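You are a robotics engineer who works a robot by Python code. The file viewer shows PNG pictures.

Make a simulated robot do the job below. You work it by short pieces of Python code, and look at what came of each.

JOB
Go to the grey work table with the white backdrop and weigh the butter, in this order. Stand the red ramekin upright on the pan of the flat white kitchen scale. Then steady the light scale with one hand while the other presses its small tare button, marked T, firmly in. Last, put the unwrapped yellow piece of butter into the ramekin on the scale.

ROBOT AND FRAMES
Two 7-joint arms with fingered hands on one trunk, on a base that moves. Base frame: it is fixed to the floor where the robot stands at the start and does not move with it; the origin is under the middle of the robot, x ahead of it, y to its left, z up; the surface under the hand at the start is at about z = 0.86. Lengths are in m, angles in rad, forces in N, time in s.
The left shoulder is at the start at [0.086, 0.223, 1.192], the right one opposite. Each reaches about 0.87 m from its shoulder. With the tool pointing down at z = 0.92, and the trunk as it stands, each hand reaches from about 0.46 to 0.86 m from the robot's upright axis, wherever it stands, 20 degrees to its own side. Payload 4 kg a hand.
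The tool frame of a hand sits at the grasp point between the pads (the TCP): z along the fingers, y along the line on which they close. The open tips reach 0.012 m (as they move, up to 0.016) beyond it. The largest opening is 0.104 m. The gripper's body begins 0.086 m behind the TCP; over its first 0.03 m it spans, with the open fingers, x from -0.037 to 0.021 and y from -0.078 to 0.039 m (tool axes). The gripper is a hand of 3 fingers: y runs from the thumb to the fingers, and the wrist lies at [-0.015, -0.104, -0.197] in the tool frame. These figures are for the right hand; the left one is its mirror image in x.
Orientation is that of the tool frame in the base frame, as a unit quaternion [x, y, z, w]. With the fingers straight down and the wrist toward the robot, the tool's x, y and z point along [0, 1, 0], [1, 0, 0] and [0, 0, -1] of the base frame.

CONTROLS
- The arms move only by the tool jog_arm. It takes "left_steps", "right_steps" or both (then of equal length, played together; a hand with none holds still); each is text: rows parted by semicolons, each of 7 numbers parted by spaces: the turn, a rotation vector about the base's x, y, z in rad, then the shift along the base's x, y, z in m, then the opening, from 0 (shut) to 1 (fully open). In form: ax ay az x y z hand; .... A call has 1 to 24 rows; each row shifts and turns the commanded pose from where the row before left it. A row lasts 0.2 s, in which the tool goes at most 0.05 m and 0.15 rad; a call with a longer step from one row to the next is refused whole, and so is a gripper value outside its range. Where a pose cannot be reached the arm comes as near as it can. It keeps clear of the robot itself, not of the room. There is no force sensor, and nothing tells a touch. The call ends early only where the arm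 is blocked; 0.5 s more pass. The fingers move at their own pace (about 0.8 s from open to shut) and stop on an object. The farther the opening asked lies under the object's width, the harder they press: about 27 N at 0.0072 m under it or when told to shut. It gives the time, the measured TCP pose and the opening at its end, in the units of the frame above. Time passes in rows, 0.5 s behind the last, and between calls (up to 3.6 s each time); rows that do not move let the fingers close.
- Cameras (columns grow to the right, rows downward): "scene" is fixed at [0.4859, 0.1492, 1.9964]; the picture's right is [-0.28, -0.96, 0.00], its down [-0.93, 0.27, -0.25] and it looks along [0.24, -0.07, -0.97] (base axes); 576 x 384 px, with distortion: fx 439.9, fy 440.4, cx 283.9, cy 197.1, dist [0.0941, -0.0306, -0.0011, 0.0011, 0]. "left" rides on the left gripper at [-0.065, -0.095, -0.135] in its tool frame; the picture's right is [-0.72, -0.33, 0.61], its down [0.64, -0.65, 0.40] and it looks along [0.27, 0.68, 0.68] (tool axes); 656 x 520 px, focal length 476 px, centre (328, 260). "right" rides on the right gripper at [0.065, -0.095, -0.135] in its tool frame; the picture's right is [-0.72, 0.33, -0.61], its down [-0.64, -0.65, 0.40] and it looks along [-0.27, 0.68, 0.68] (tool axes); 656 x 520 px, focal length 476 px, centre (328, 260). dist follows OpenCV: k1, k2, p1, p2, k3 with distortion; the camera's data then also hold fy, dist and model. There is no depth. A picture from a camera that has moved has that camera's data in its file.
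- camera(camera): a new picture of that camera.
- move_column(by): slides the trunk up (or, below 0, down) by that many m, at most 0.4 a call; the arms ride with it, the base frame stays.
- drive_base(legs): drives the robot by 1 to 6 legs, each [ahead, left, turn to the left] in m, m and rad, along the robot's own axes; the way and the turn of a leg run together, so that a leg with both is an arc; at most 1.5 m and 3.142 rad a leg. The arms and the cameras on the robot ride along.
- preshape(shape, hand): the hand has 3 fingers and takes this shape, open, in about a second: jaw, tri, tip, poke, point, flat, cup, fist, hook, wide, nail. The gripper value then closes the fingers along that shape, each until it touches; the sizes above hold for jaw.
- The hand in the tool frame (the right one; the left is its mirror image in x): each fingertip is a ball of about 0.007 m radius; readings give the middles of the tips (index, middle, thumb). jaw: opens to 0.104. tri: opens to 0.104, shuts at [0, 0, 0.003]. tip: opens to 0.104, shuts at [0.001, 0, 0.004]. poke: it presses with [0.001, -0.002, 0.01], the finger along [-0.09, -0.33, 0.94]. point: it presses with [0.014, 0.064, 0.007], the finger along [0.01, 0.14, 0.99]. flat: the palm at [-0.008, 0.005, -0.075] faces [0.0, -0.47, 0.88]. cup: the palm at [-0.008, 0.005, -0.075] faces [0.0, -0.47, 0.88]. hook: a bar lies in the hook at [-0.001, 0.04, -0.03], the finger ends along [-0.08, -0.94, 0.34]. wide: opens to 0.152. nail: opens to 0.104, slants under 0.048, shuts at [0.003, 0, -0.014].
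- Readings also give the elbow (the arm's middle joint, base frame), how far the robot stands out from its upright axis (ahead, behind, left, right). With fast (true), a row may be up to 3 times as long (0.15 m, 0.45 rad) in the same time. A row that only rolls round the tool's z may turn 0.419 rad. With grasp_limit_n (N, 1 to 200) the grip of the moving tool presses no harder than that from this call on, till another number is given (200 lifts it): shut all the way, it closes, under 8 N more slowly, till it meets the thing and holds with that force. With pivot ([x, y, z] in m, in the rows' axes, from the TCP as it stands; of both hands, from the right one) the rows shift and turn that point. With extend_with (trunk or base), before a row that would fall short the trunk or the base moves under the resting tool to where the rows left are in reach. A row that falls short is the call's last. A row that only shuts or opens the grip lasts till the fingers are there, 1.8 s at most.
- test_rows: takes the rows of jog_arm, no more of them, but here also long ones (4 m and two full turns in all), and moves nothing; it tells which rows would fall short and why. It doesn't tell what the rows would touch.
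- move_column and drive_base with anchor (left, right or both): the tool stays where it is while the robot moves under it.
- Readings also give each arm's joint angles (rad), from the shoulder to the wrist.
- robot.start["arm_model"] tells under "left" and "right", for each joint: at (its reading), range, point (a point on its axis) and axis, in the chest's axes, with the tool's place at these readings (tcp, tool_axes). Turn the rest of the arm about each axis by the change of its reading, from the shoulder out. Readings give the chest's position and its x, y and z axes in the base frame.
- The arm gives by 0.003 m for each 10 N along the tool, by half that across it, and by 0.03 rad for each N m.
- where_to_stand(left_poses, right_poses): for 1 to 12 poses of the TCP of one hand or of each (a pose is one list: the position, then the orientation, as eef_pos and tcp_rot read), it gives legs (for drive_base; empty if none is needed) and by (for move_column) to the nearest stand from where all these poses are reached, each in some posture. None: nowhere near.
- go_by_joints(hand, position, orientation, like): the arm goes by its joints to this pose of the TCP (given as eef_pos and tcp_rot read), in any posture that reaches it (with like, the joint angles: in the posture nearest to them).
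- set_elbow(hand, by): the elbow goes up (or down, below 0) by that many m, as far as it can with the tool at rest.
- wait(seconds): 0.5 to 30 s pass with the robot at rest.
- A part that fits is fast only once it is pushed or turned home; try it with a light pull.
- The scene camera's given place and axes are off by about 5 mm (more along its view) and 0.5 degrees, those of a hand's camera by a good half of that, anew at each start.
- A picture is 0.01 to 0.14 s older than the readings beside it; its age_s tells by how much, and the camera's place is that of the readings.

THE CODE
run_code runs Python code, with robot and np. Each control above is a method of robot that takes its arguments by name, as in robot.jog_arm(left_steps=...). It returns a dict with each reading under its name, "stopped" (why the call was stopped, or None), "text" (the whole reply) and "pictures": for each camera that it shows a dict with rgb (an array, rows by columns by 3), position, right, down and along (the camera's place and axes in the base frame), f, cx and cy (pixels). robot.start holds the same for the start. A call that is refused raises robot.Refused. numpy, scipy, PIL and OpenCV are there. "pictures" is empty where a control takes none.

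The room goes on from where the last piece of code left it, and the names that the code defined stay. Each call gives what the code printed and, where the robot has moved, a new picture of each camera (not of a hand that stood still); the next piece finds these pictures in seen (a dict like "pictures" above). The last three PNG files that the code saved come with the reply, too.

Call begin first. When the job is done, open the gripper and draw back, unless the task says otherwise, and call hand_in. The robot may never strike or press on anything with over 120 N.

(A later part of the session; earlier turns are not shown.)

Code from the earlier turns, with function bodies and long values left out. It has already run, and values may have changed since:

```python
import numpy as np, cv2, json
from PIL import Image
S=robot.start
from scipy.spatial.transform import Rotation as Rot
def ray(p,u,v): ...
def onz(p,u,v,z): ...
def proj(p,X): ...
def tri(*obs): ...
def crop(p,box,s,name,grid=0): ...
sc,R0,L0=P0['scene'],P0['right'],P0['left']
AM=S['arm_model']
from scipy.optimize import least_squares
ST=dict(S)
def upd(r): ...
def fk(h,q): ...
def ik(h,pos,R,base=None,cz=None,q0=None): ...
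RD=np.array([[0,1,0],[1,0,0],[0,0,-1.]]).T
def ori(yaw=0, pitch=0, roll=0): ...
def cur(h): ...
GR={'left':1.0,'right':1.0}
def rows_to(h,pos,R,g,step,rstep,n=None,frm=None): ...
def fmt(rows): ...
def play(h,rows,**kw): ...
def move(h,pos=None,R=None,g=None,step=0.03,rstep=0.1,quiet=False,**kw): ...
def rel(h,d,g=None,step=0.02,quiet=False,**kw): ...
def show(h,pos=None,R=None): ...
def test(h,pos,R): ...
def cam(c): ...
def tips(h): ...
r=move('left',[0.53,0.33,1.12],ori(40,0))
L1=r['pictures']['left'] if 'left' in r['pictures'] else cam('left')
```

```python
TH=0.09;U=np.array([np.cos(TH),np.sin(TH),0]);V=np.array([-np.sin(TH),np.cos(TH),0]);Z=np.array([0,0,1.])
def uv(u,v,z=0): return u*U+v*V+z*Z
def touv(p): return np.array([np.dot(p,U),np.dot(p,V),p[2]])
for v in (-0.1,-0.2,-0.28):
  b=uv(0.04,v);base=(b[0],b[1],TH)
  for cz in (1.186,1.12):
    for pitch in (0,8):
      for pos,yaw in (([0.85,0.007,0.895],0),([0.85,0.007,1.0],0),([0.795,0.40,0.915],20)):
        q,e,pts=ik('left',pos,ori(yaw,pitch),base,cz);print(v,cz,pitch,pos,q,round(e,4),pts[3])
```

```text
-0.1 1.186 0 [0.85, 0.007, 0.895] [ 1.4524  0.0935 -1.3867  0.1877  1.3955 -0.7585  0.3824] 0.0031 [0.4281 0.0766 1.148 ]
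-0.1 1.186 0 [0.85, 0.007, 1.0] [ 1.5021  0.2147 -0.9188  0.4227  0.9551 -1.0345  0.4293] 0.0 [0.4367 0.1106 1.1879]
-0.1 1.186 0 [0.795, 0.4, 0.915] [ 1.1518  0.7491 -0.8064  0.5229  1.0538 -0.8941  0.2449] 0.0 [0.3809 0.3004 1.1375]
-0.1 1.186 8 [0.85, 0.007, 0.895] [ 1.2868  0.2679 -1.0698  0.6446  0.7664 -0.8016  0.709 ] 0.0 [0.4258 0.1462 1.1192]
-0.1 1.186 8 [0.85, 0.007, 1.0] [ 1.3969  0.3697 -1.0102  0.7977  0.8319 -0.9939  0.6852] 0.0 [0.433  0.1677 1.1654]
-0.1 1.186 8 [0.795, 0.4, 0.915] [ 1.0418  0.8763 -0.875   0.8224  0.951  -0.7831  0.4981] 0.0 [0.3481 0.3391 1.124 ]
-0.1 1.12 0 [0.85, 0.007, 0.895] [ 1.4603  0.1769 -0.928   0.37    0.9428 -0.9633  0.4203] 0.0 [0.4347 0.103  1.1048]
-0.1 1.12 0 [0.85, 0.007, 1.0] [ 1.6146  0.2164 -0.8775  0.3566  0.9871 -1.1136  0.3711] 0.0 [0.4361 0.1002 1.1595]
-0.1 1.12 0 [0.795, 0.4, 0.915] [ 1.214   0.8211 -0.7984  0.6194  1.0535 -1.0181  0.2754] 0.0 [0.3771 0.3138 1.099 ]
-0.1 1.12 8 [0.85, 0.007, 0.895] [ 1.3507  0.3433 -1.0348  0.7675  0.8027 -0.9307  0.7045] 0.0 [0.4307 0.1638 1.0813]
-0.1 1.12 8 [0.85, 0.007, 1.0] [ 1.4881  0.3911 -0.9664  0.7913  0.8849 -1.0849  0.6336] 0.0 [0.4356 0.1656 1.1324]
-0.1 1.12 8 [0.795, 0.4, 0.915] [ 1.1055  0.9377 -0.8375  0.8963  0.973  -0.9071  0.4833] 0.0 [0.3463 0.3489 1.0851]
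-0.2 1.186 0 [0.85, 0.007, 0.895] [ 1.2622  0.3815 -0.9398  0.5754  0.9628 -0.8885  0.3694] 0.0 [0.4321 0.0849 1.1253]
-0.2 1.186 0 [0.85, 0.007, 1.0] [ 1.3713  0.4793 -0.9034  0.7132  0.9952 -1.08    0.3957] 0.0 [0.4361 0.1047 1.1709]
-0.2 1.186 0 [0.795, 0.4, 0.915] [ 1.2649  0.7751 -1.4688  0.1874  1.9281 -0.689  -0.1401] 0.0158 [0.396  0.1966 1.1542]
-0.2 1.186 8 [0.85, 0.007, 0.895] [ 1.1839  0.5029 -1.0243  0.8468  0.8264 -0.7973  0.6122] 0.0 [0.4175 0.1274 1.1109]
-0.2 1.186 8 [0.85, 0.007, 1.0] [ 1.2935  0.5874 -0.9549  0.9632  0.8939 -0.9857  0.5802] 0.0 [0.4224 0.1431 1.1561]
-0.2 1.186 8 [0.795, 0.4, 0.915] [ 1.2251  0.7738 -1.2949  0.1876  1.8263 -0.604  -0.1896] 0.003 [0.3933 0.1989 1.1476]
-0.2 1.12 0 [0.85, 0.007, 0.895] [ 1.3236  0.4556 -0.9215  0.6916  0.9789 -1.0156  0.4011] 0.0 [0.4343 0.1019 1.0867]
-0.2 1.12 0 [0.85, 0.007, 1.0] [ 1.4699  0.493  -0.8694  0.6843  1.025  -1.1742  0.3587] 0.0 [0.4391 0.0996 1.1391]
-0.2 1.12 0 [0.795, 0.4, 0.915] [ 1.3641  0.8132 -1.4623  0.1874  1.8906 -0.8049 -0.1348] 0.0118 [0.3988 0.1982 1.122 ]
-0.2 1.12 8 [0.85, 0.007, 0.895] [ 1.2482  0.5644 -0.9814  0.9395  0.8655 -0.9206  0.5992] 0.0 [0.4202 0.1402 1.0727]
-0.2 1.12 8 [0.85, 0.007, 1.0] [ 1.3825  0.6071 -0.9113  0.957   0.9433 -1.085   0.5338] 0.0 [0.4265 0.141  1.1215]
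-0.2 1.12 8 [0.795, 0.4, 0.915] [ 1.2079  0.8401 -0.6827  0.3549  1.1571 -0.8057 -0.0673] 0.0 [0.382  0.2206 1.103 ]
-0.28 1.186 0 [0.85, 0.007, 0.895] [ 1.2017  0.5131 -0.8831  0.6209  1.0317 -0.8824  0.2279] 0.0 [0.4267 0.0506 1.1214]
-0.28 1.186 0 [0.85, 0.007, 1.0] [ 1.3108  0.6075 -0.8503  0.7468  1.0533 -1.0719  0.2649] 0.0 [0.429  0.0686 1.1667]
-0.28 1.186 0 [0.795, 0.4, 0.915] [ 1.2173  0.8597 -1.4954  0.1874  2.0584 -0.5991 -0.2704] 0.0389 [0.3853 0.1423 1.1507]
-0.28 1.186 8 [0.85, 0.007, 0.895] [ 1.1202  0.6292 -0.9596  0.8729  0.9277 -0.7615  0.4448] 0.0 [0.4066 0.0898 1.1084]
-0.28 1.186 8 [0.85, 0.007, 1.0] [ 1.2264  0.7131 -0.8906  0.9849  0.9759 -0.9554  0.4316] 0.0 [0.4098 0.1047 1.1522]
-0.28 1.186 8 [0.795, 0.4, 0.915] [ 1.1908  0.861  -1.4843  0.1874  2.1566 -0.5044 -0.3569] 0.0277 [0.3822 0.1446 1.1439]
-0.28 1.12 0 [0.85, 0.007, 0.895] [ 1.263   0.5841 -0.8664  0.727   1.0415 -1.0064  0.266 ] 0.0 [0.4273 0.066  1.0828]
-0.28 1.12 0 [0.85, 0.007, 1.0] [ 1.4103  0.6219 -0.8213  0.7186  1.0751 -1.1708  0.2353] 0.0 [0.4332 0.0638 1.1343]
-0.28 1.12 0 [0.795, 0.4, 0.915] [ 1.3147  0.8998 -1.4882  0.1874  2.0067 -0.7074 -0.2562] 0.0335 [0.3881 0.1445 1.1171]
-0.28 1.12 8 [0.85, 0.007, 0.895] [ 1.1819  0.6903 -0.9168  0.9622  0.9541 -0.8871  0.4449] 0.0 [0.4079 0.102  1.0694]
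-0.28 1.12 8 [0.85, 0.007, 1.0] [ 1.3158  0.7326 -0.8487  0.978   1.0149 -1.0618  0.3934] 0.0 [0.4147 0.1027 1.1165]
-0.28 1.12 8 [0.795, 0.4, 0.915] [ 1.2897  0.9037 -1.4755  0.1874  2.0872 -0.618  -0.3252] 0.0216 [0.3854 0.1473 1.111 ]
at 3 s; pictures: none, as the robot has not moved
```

```python
def goto_base(u,v,th=TH):
    x,y,h=ST['robot x, y, heading'];t=uv(u,v);d=t[:2]-np.array([x,y])
    a=d[0]*np.cos(h)+d[1]*np.sin(h);l=-d[0]*np.sin(h)+d[1]*np.cos(h)
    legs=[]
    if abs(th-h)>0.012:
        legs.append([0,0,th-h]);h=th
        a=d[0]*np.cos(h)+d[1]*np.sin(h);l=-d[0]*np.sin(h)+d[1]*np.cos(h)
    legs.append([float(a),float(l),0.0])
    r=upd(robot.drive_base(legs=[[float(k) for k in L] for L in legs]))
    b=ST['robot x, y, heading'];print('base',b,'uv',touv([b[0],b[1],0]),'stands out',ST['stands out']);return r
r=goto_base(0.035,-0.13)
print(r['text'])
r=move('left',[0.66,0.10,1.10],ori(15,5))
L2=cam('left')
```

```text
base [0.04, -0.1318, 0.092] uv [ 0.028  -0.1349  0.    ] stands out [0.589, 0.341, 0.568, 0.46]
clock: 5.2
left_eef_pos: [0.5405, 0.2415, 1.1232]
left_tcp_rot: [0.379, 0.925, 0.004, -0.001]
left_grip_width: 0.1036
left_shape: jaw
left_fingertips: [[-0.0061, 0.0575, 0.0032], [0.0107, 0.0586, 0.0035], [0.0009, -0.0585, 0.0026]]
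left_joint angles: [1.054, 1.424, -0.628, 2.084, 1.134, -1.831, 1.459]
left_elbow: [0.229, 0.3991, 1.226]
right_eef_pos: [0.5505, -0.1829, 1.1115]
right_tcp_rot: [0.674, 0.739, 0.001, -0.003]
right_grip_width: 0.1034
right_shape: jaw
right_fingertips: [[0.0065, 0.0584, 0.0029], [-0.0112, 0.0583, 0.0029], [-0.0001, -0.0589, 0.0014]]
right_joint angles: [1.133, 0.768, -0.562, 2.194, 0.962, -2.016, 1.208]
right_elbow: [0.4405, -0.4687, 1.1373]
trunk travel left (down, up): [-0.6, 0.34]
robot x, y, heading: [0.04, -0.1318, 0.092]
stands out: [0.589, 0.341, 0.568, 0.46]
chest position: [0.0476, -0.1379, 1.1844]
chest axes: [[0.9957, 0.0924, -0.0021], [-0.0924, 0.9957, 0.0074], [0.0028, -0.0072, 1.0]]
left t 8.2 pos [0.6592 0.1095 1.0977] err [-0.0008  0.0095 -0.0023] rerr [-0.0035  0.004   0.0023] w 0.1036 q [1.241, 1.025, -0.82, 1.843, 0.941, -1.583, 1.121] elbow [0.3374, 0.3265, 1.1889]
at 8 s; pictures: scene, right, left
```

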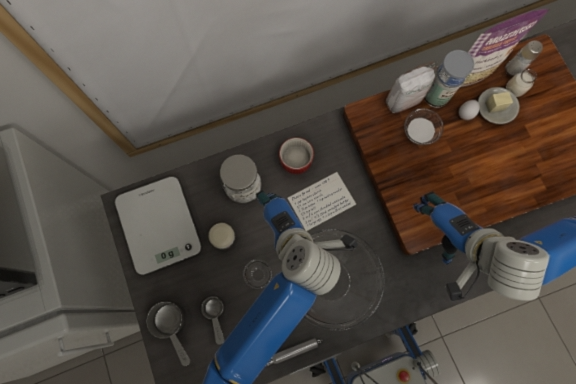

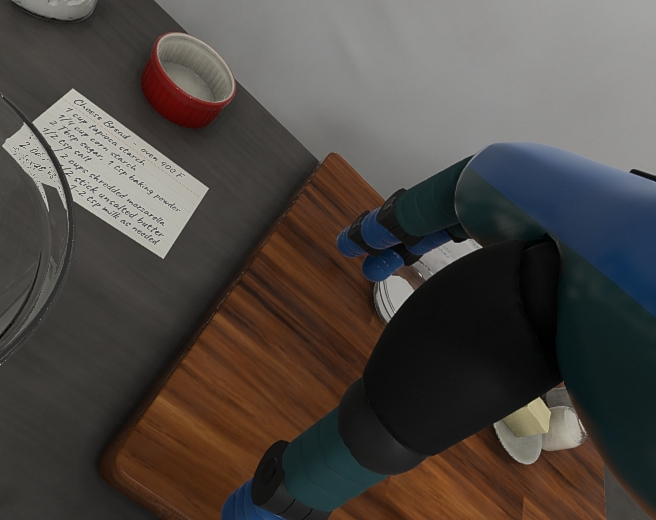

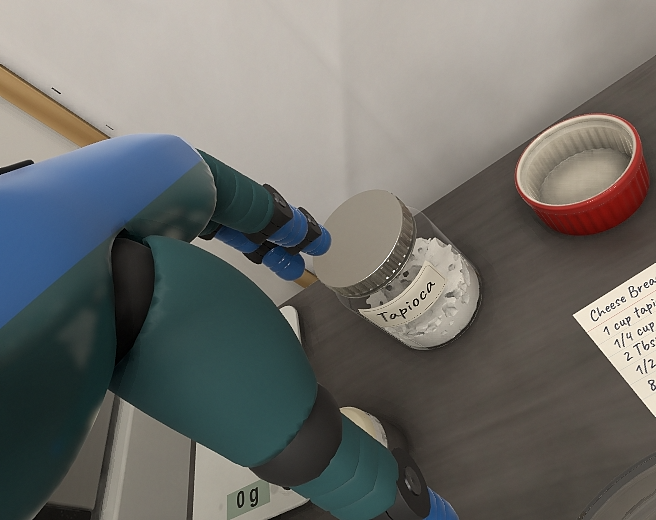

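```python
R1=cam('right');sc1=cam('scene')
r=move('left',[0.77,0.03,1.04],ori(5,5))
L3=cam('left')
crop(L2,(490,90,656,260),6,'a.png',10)
crop(R1,(120,10,260,150),6,'b.png',10)
```

```text
left t 9.8 pos [0.7705 0.0286 1.0387] err [ 0.0005 -0.0014 -0.0013] rerr [-0.0023 -0.002   0.0004] w 0.1036 q [1.311, 0.675, -0.934, 1.349, 0.833, -1.311, 0.883] elbow [0.4027, 0.2337, 1.1627]
at 10 s; pictures: scene, left, a.png, b.png
```

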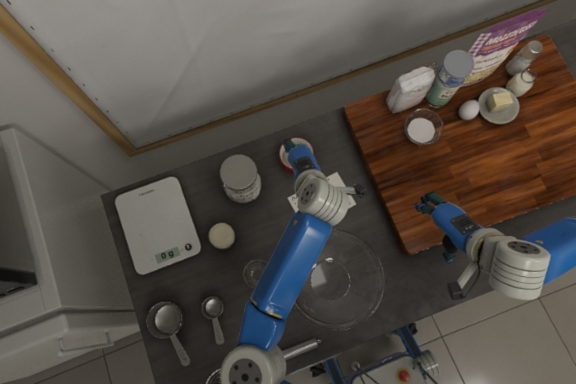

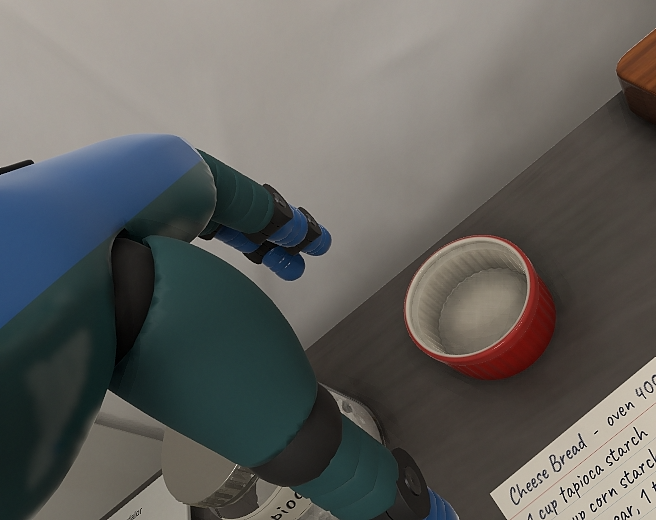

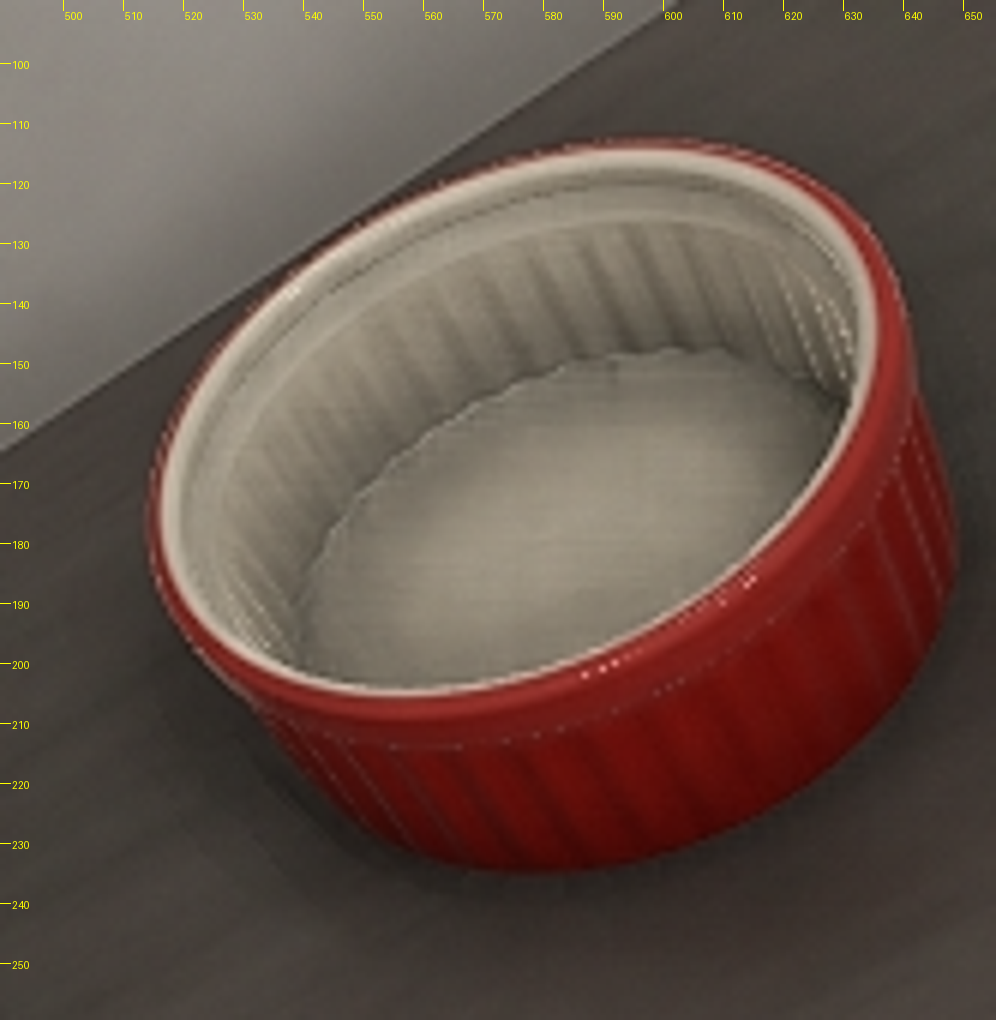

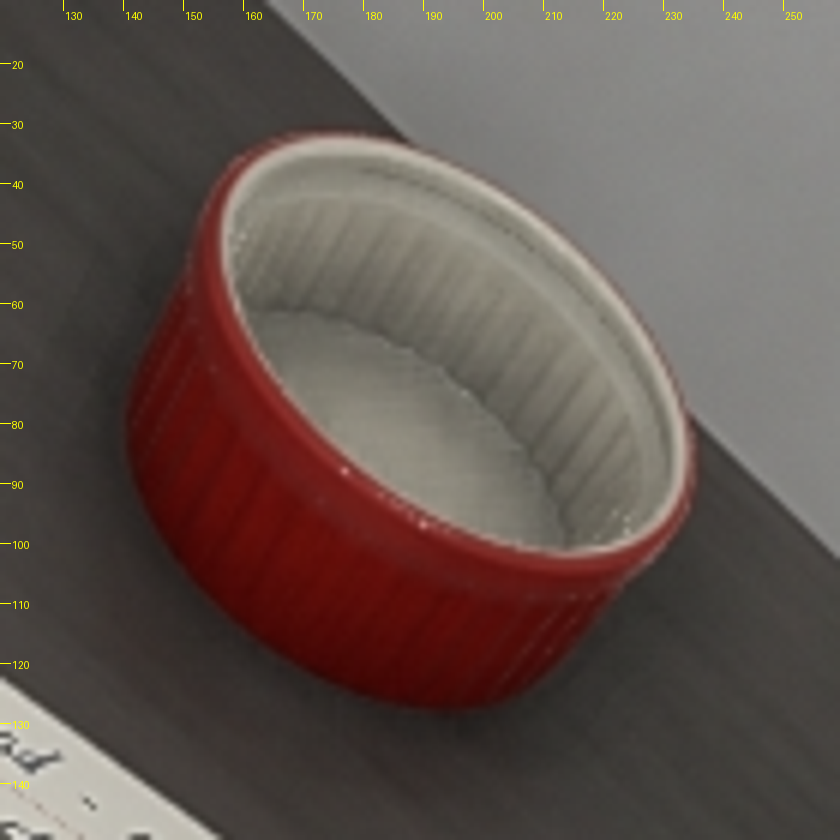

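```python
def redmask(p):
    a=p['rgb'].astype(float);return ((a[...,0]>1.6*a[...,1])&(a[...,0]>1.6*a[...,2])&(a[...,0]>35)&(a[...,1]<1.35*a[...,2]+6)).astype(np.uint8)
def inner_pts(p,c,rad):
    # white-to-red boundary along rays from c
    a=p['rgb'].astype(np.float32);red=(a[...,0]-(a[...,1]+a[...,2])/2)/(a.sum(2)/3+5)
    out=[]
    for t in np.linspace(0,2*np.pi,72,endpoint=False):
        s=np.arange(3,rad,0.25);x=(c[0]+s*np.cos(t)).astype(np.float32);y=(c[1]+s*np.sin(t)).astype(np.float32)
        v=cv2.remap(red,x[None],y[None],cv2.INTER_LINEAR)[0]
        i=np.where(v>0.33)[0]
        if len(i) and 0<y[i[0]]<519 and 0<x[i[0]]<655: out.append((x[i[0]],y[i[0]]))
    return np.array(out)
def fit_rim(views,x0):
    def f(x):
        res=[]
        for p,pts in views:
            X=np.array([onz(p,u,v,x[2]) for u,v in pts]);res.append(np.linalg.norm(X[:,:2]-x[:2],axis=1)-x[3])
        return np.concatenate(res)
    s=least_squares(f,x0,loss='soft_l1',f_scale=0.001);return s.x,np.std(f(s.x))
vs={'L2':(L2,inner_pts(L2,(577,160),80)),'L3':(L3,inner_pts(L3,(467,297),80)),'R1':(R1,inner_pts(R1,(194,67),60)),'R0':(R0,inner_pts(R0,(250,93),60)),'L0':(L0,inner_pts(L0,(492,28),60))}
for ks in (['L2','L3'],['L0','L2','L3'],['R0','R1'],list(vs)):
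    print(ks,fit_rim([vs[k] for k in ks],[0.85,0.007,0.915,0.04]))
x,_=fit_rim(list(vs.values()),[0.85,0.007,0.915,0.04])
def circ(c,r,n=90):
    t=np.linspace(0,2*np.pi,n);return np.c_[c[0]+r*np.cos(t),c[1]+r*np.sin(t),np.full(n,c[2])]
def overlay(p,curves,box,s,name):
    from PIL import ImageDraw
    im=Image.fromarray(p['rgb']).crop(box);im=im.resize((int(im.width*s),int(im.height*s)),Image.BICUBIC);d=ImageDraw.Draw(im)
    cols=[(0,255,0),(0,255,255),(255,255,0),(255,0,255),(255,128,0)]
    for i,c in enumerate(curves):
        q=(proj(p,c)+.5-np.array(box[:2]))*s
        if len(q)==1: d.ellipse([q[0,0]-3,q[0,1]-3,q[0,0]+3,q[0,1]+3],outline=cols[i%5])
        else: d.line([tuple(k) for k in q],fill=cols[i%5])
    im.save(name)
print('card',tri((L2,573,315),(L3,490,493)),tri((L2,573,315),(L3,490,493),(L0,516,122)),tri((L2,573,315),(L3,490,493),(R1,73,88),(R0,145,123)))
overlay(L3,[circ(x[:3],x[3]),circ([x[0],x[1],0.87],0.039)],(390,220,570,400),6,'a.png')
```

```text
['L2', 'L3'] (array([0.8566, 0.006 , 0.9135, 0.0422]), np.float64(0.00024608683567198725))
['L0', 'L2', 'L3'] (array([0.8569, 0.0061, 0.9132, 0.0423]), np.float64(0.00029917638150793295))
['R0', 'R1'] (array([0.8661, 0.0115, 0.9088, 0.0433]), np.float64(0.0002635471257149621))
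['L2', 'L3', 'R1', 'R0', 'L0'] (array([0.8544, 0.0067, 0.9162, 0.0418]), np.float64(0.0014801085361030874))
card (array([0.7608, 0.0594, 0.8645]), array([0.0003, 0.0003])) (array([0.7602, 0.059 , 0.8661]), array([0.0005, 0.0003, 0.0002])) (array([0.7586, 0.0597, 0.8711]), array([0.0017, 0.0023, 0.0014, 0.003 ]))
at 10 s; pictures: a.png
```

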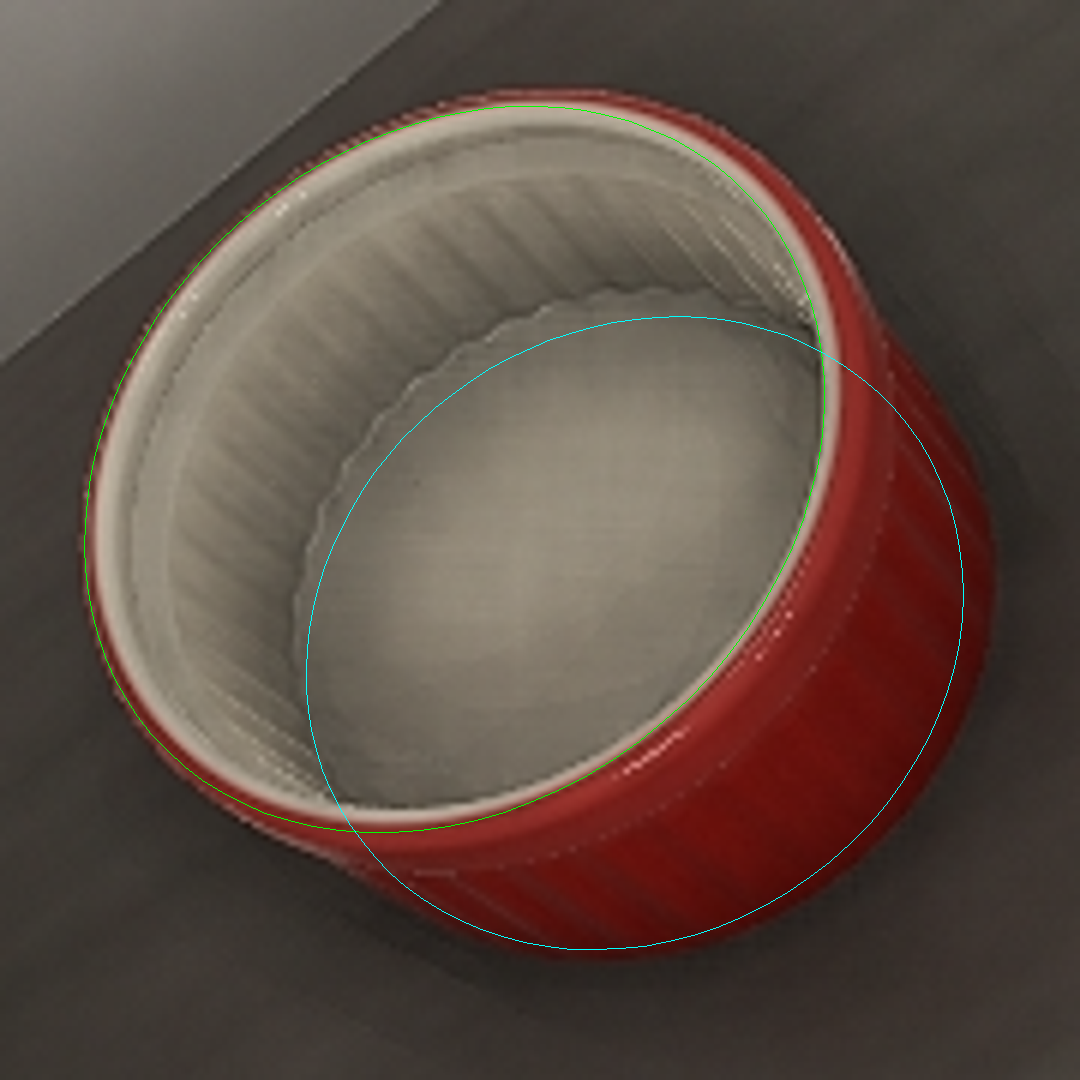

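```python
T=tips('left');print(T,proj(L3,T))
overlay(L3,[T[0:1],T[1:2],T[2:3]],(230,170,370,300),7,'a.png')
r=upd(robot.preshape(shape='wide',hand='left'));print(ST['left_grip_width'],ST['left_fingertips'])
RAM=np.array([0.857,0.006,0.913])
Rg=ori(0,4)
r=move('left',[RAM[0],RAM[1],0.97],Rg,g=0.82)
print(ST['left_fingertips'],tips('left'))
L4=cam('left')
```

```text
[[0.8284 0.0276 1.0406]
 [0.828  0.0444 1.0404]
 [0.7126 0.0244 1.0309]] [[315.0197 246.6461]
 [288.6877 269.0927]
 [421.2594 519.7698]]
0.1509 [[-0.0058, 0.0817, -0.0147], [0.0114, 0.082, -0.0129], [-0.0005, -0.0834, -0.0141]]
left t 12.8 pos [0.8566 0.0029 0.9698] err [-0.0004 -0.0031 -0.0002] rerr [ 0.0058  0.0019 -0.004 ] w 0.1235 q [1.405, 0.318, -0.944, 0.6, 0.897, -0.972, 0.494] elbow [0.4327, 0.1203, 1.1588]
[[-0.0061, 0.0689, -0.0027], [0.0108, 0.0693, -0.0022], [0.0002, -0.07, -0.0038]] [[ 0.9251 -0.0035  0.9771]
 [ 0.9256  0.0134  0.9768]
 [ 0.7865  0.0034  0.9688]]
at 13 s; pictures: scene, left, a.png
```

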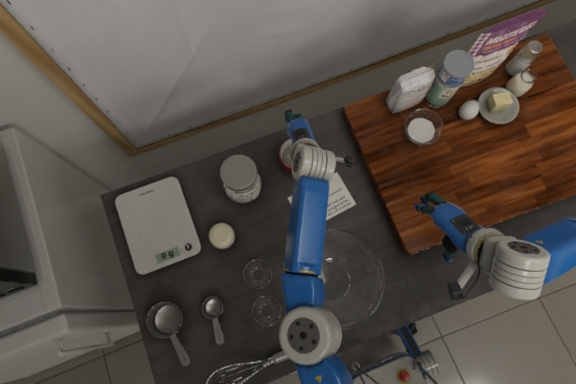

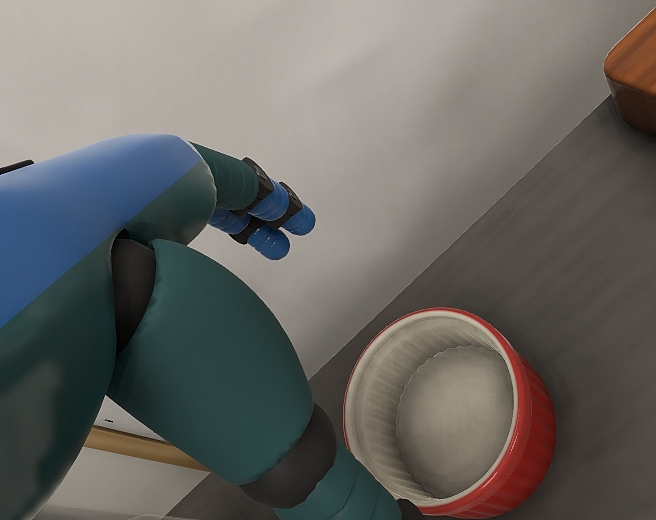

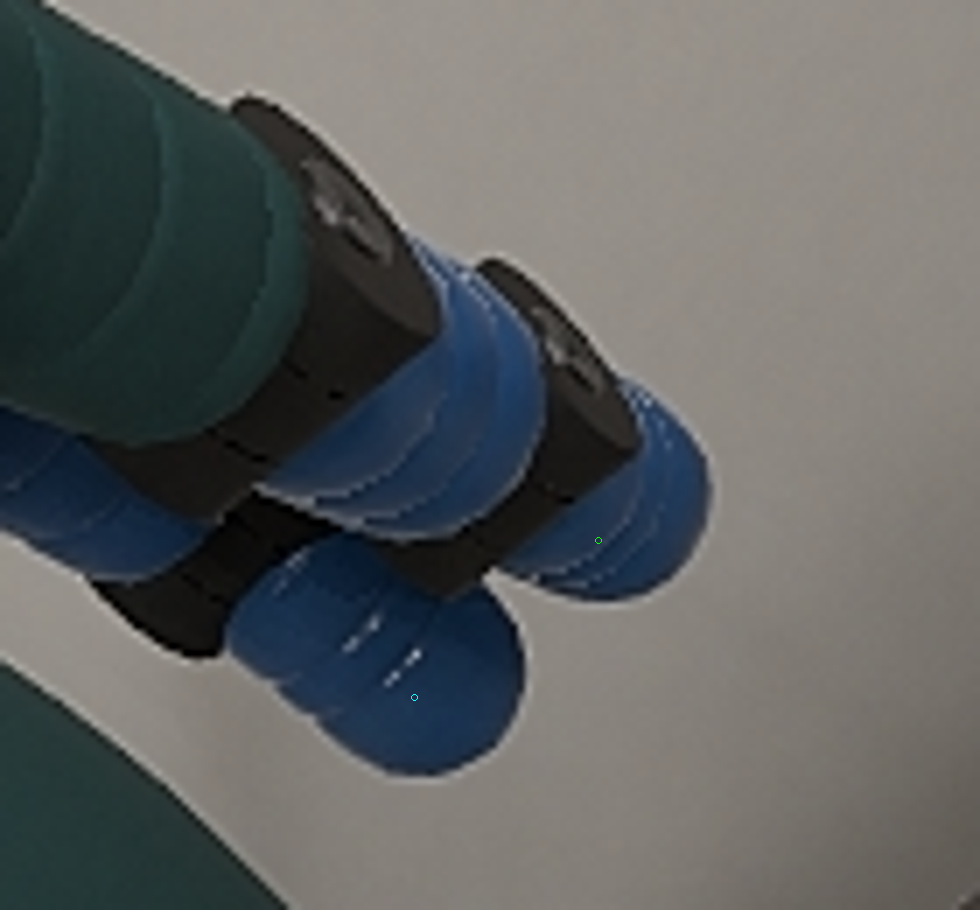

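```python
vs['L4']=(L4,inner_pts(L4,(435,400),130)[36:])
print(fit_rim([vs[k] for k in ['L2','L3','L4']],[0.85,0.007,0.915,0.04]))
r=move('left',[0.8555,0.0065,0.93],Rg,step=0.015)
r=move('left',[0.8555,0.0065,0.896],Rg,step=0.01)
print(tips('left'))
Rr=cam('right');crop(Rr,(100,0,300,170),5,'a.png')
```

```text
(array([0.8551, 0.0058, 0.9151, 0.0419]), np.float64(0.0003951604569123128))
left t 13.9 pos [0.8569 0.0059 0.929 ] err [ 0.0014 -0.0006 -0.001 ] rerr [-0.0041 -0.0023 -0.0044] w 0.1235 q [1.347, 0.297, -0.946, 0.578, 0.871, -0.899, 0.497] elbow [0.428, 0.1216, 1.1361]
left t 15.8 pos [0.8541 0.0083 0.8976] err [-0.0014  0.0018  0.0016] rerr [-0.0029 -0.0009  0.0013] w 0.1235 q [1.316, 0.26, -0.949, 0.518, 0.85, -0.841, 0.497] elbow [0.4252, 0.1086, 1.1224]
[[0.9226 0.0023 0.9052]
 [0.9231 0.0192 0.9047]
 [0.784  0.0084 0.8964]]
at 16 s; pictures: scene, left, a.png
```

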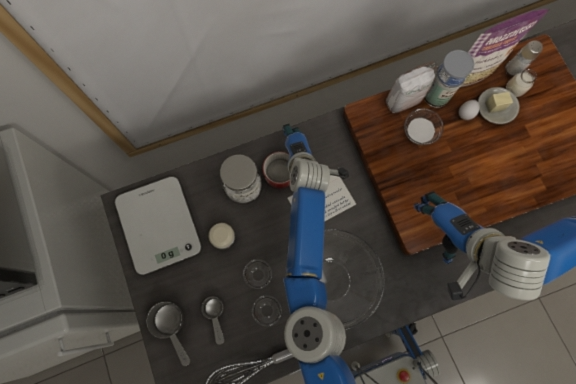

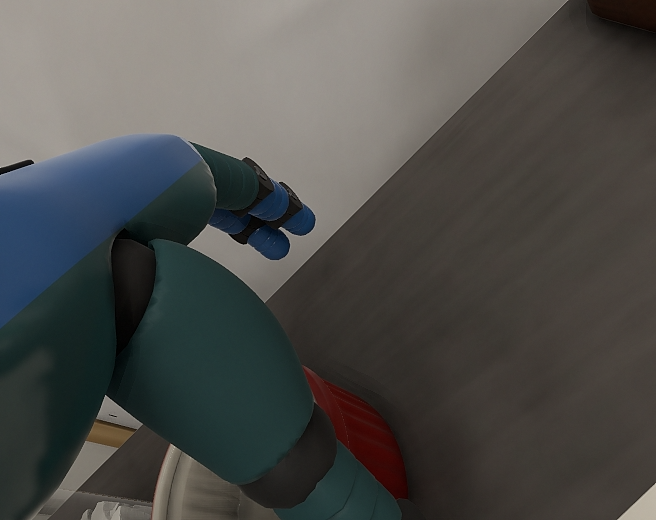

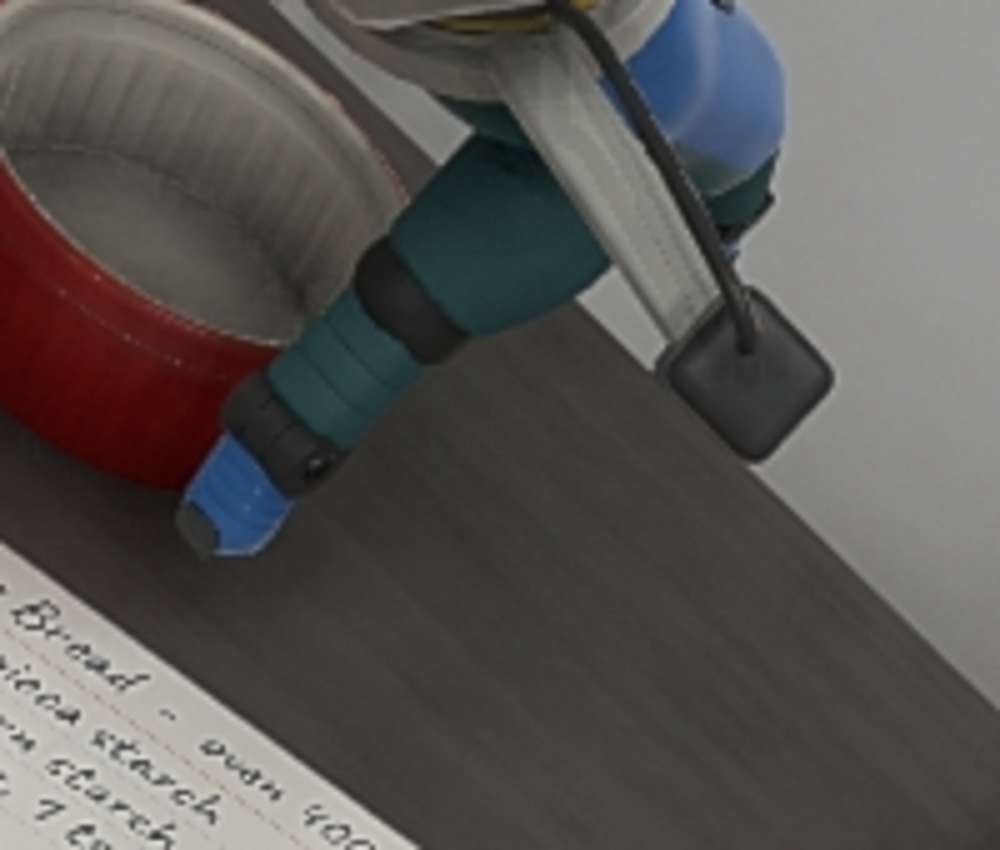

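```python
print(r['text'])
sc2=cam('scene');Rr=cam('right');L5=cam('left')
crop(sc2,(210,110,370,230),7,'a.png',10)
crop(Rr,(0,0,330,200),4,'b.png',20)
```

```text
clock: 15.8
left_eef_pos: [0.8541, 0.0083, 0.8976]
left_tcp_rot: [0.706, 0.707, 0.024, 0.026]
left_grip_width: 0.1235
left_shape: wide
left_fingertips: [[-0.0061, 0.0689, -0.0027], [0.0108, 0.0693, -0.0022], [0.0002, -0.07, -0.0038]]
left_joint angles: [1.316, 0.26, -0.949, 0.518, 0.85, -0.841, 0.497]
left_elbow: [0.4252, 0.1086, 1.1224]
right_eef_pos: [0.5523, -0.1786, 1.112]
right_tcp_rot: [0.673, 0.739, -0.001, -0.001]
right_grip_width: 0.1034
right_shape: jaw
right_fingertips: [[0.0065, 0.0584, 0.0029], [-0.0112, 0.0583, 0.0029], [-0.0001, -0.0589, 0.0014]]
right_joint angles: [1.141, 0.771, -0.55, 2.192, 0.976, -2.023, 1.204]
right_elbow: [0.4397, -0.4694, 1.1328]
left joints allow a turn about the tool's z of: [0.175, -0.349]
trunk travel left (down, up): [-0.594, 0.346]
robot x, y, heading: [0.04, -0.132, 0.092]
stands out: [0.905, 0.34, 0.307, 0.453]
chest position: [0.0471, -0.1301, 1.1781]
chest axes: [[0.9957, 0.0926, -0.0033], [-0.0926, 0.9957, 0.0005], [0.0033, -0.0002, 1.0]]
at 16 s; pictures: a.png, b.png
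```

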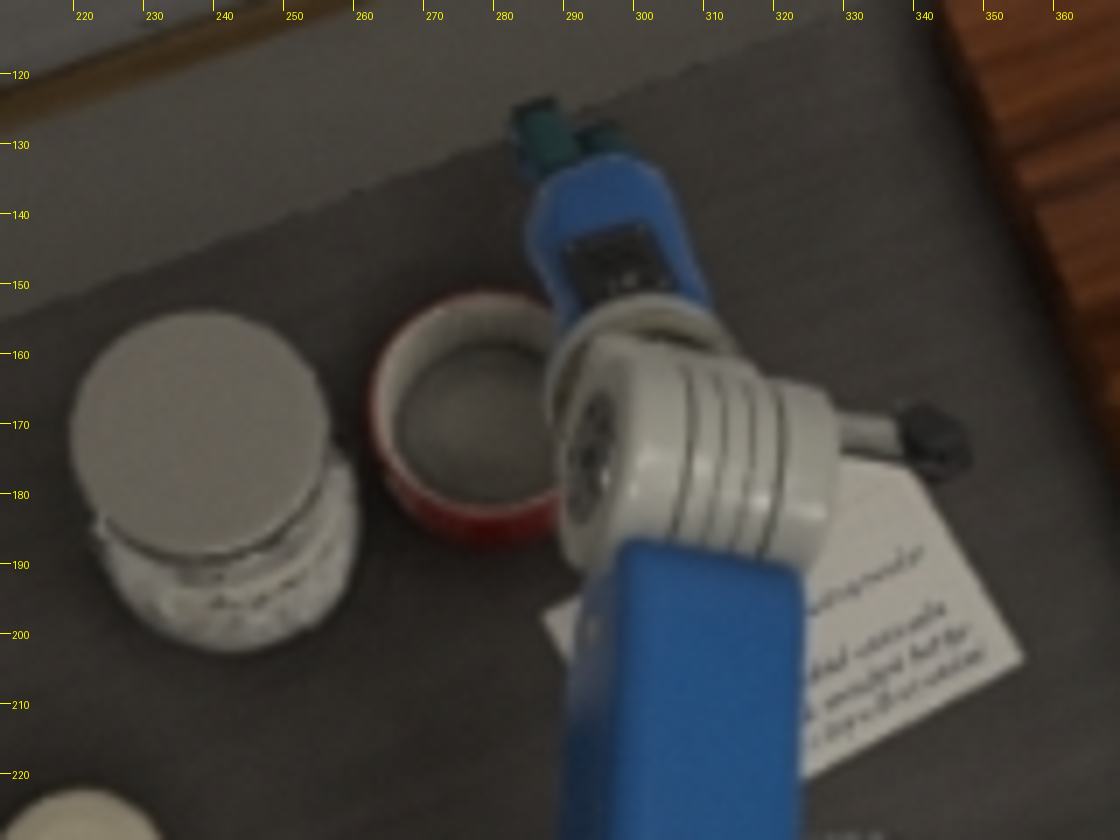

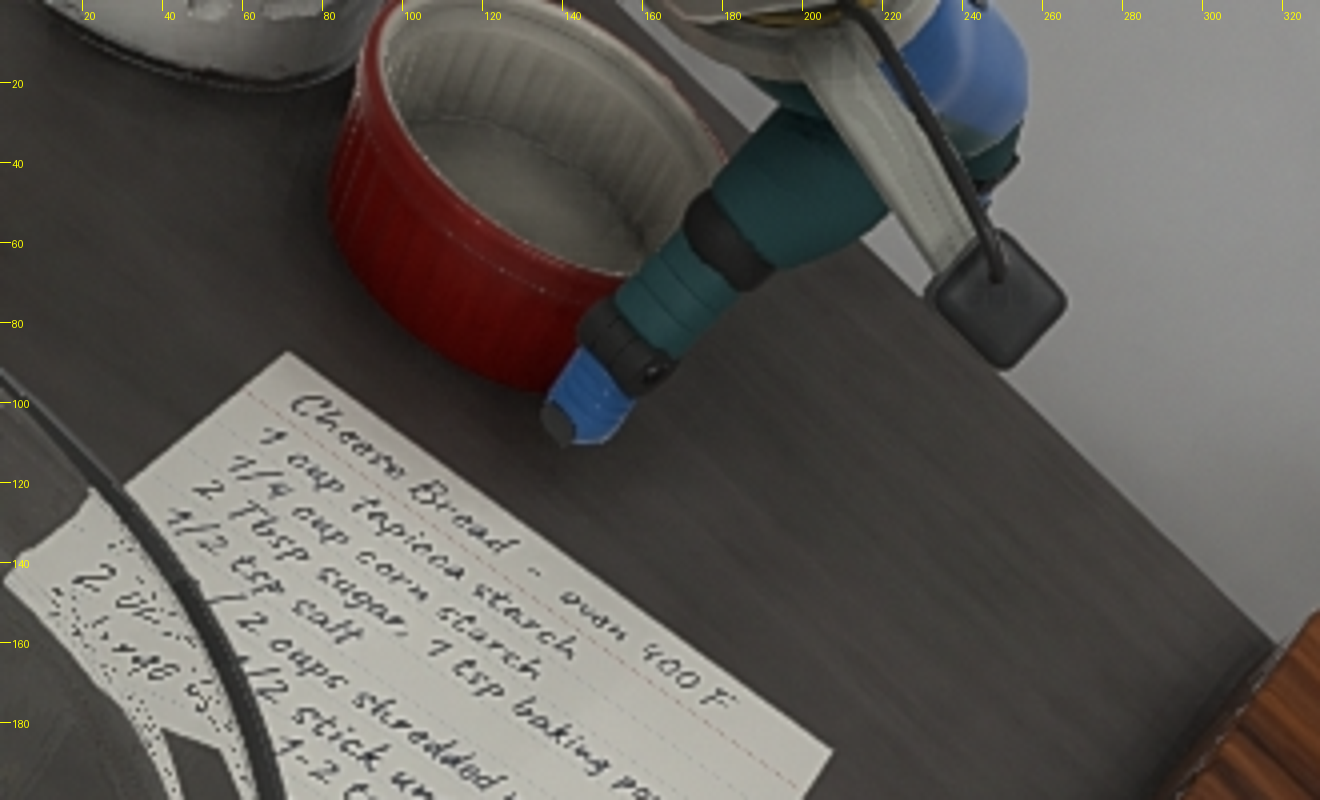

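```python
r=upd(robot.move_column(by=0.08));show('left')
r=move('left',[0.76,0.03,1.04],ori(10,8))
r=upd(robot.move_column(by=-0.04));r=upd(robot.wait(seconds=1));show('left')
L6=cam('left');sc3=cam('scene')
d=np.abs(sc3['rgb'].astype(int)-sc1['rgb'].astype(int)).sum(2)
Image.fromarray(np.clip(d*2,0,255).astype(np.uint8)).resize((1152,768)).save('a.png')
```

```text
left t 17.3 pos [0.8553 0.0073 0.9758] err None rerr None w 0.1235 q [1.326, 0.267, -0.997, 0.524, 0.887, -0.838, 0.513] elbow [0.4251, 0.1112, 1.205]
left t 18.8 pos [0.7594 0.0335 1.0432] err [-0.0006  0.0035  0.0032] rerr [-0.002  -0.0012 -0.0029] w 0.1235 q [1.183, 0.675, -1.018, 1.447, 0.639, -1.257, 1.1] elbow [0.3916, 0.2467, 1.2048]
left t 20.9 pos [0.7583 0.0333 1.0018] err None rerr None w 0.1235 q [1.19, 0.681, -1.026, 1.45, 0.648, -1.253, 1.105] elbow [0.3921, 0.2463, 1.1655]
at 21 s; pictures: scene, right, left, a.png
```

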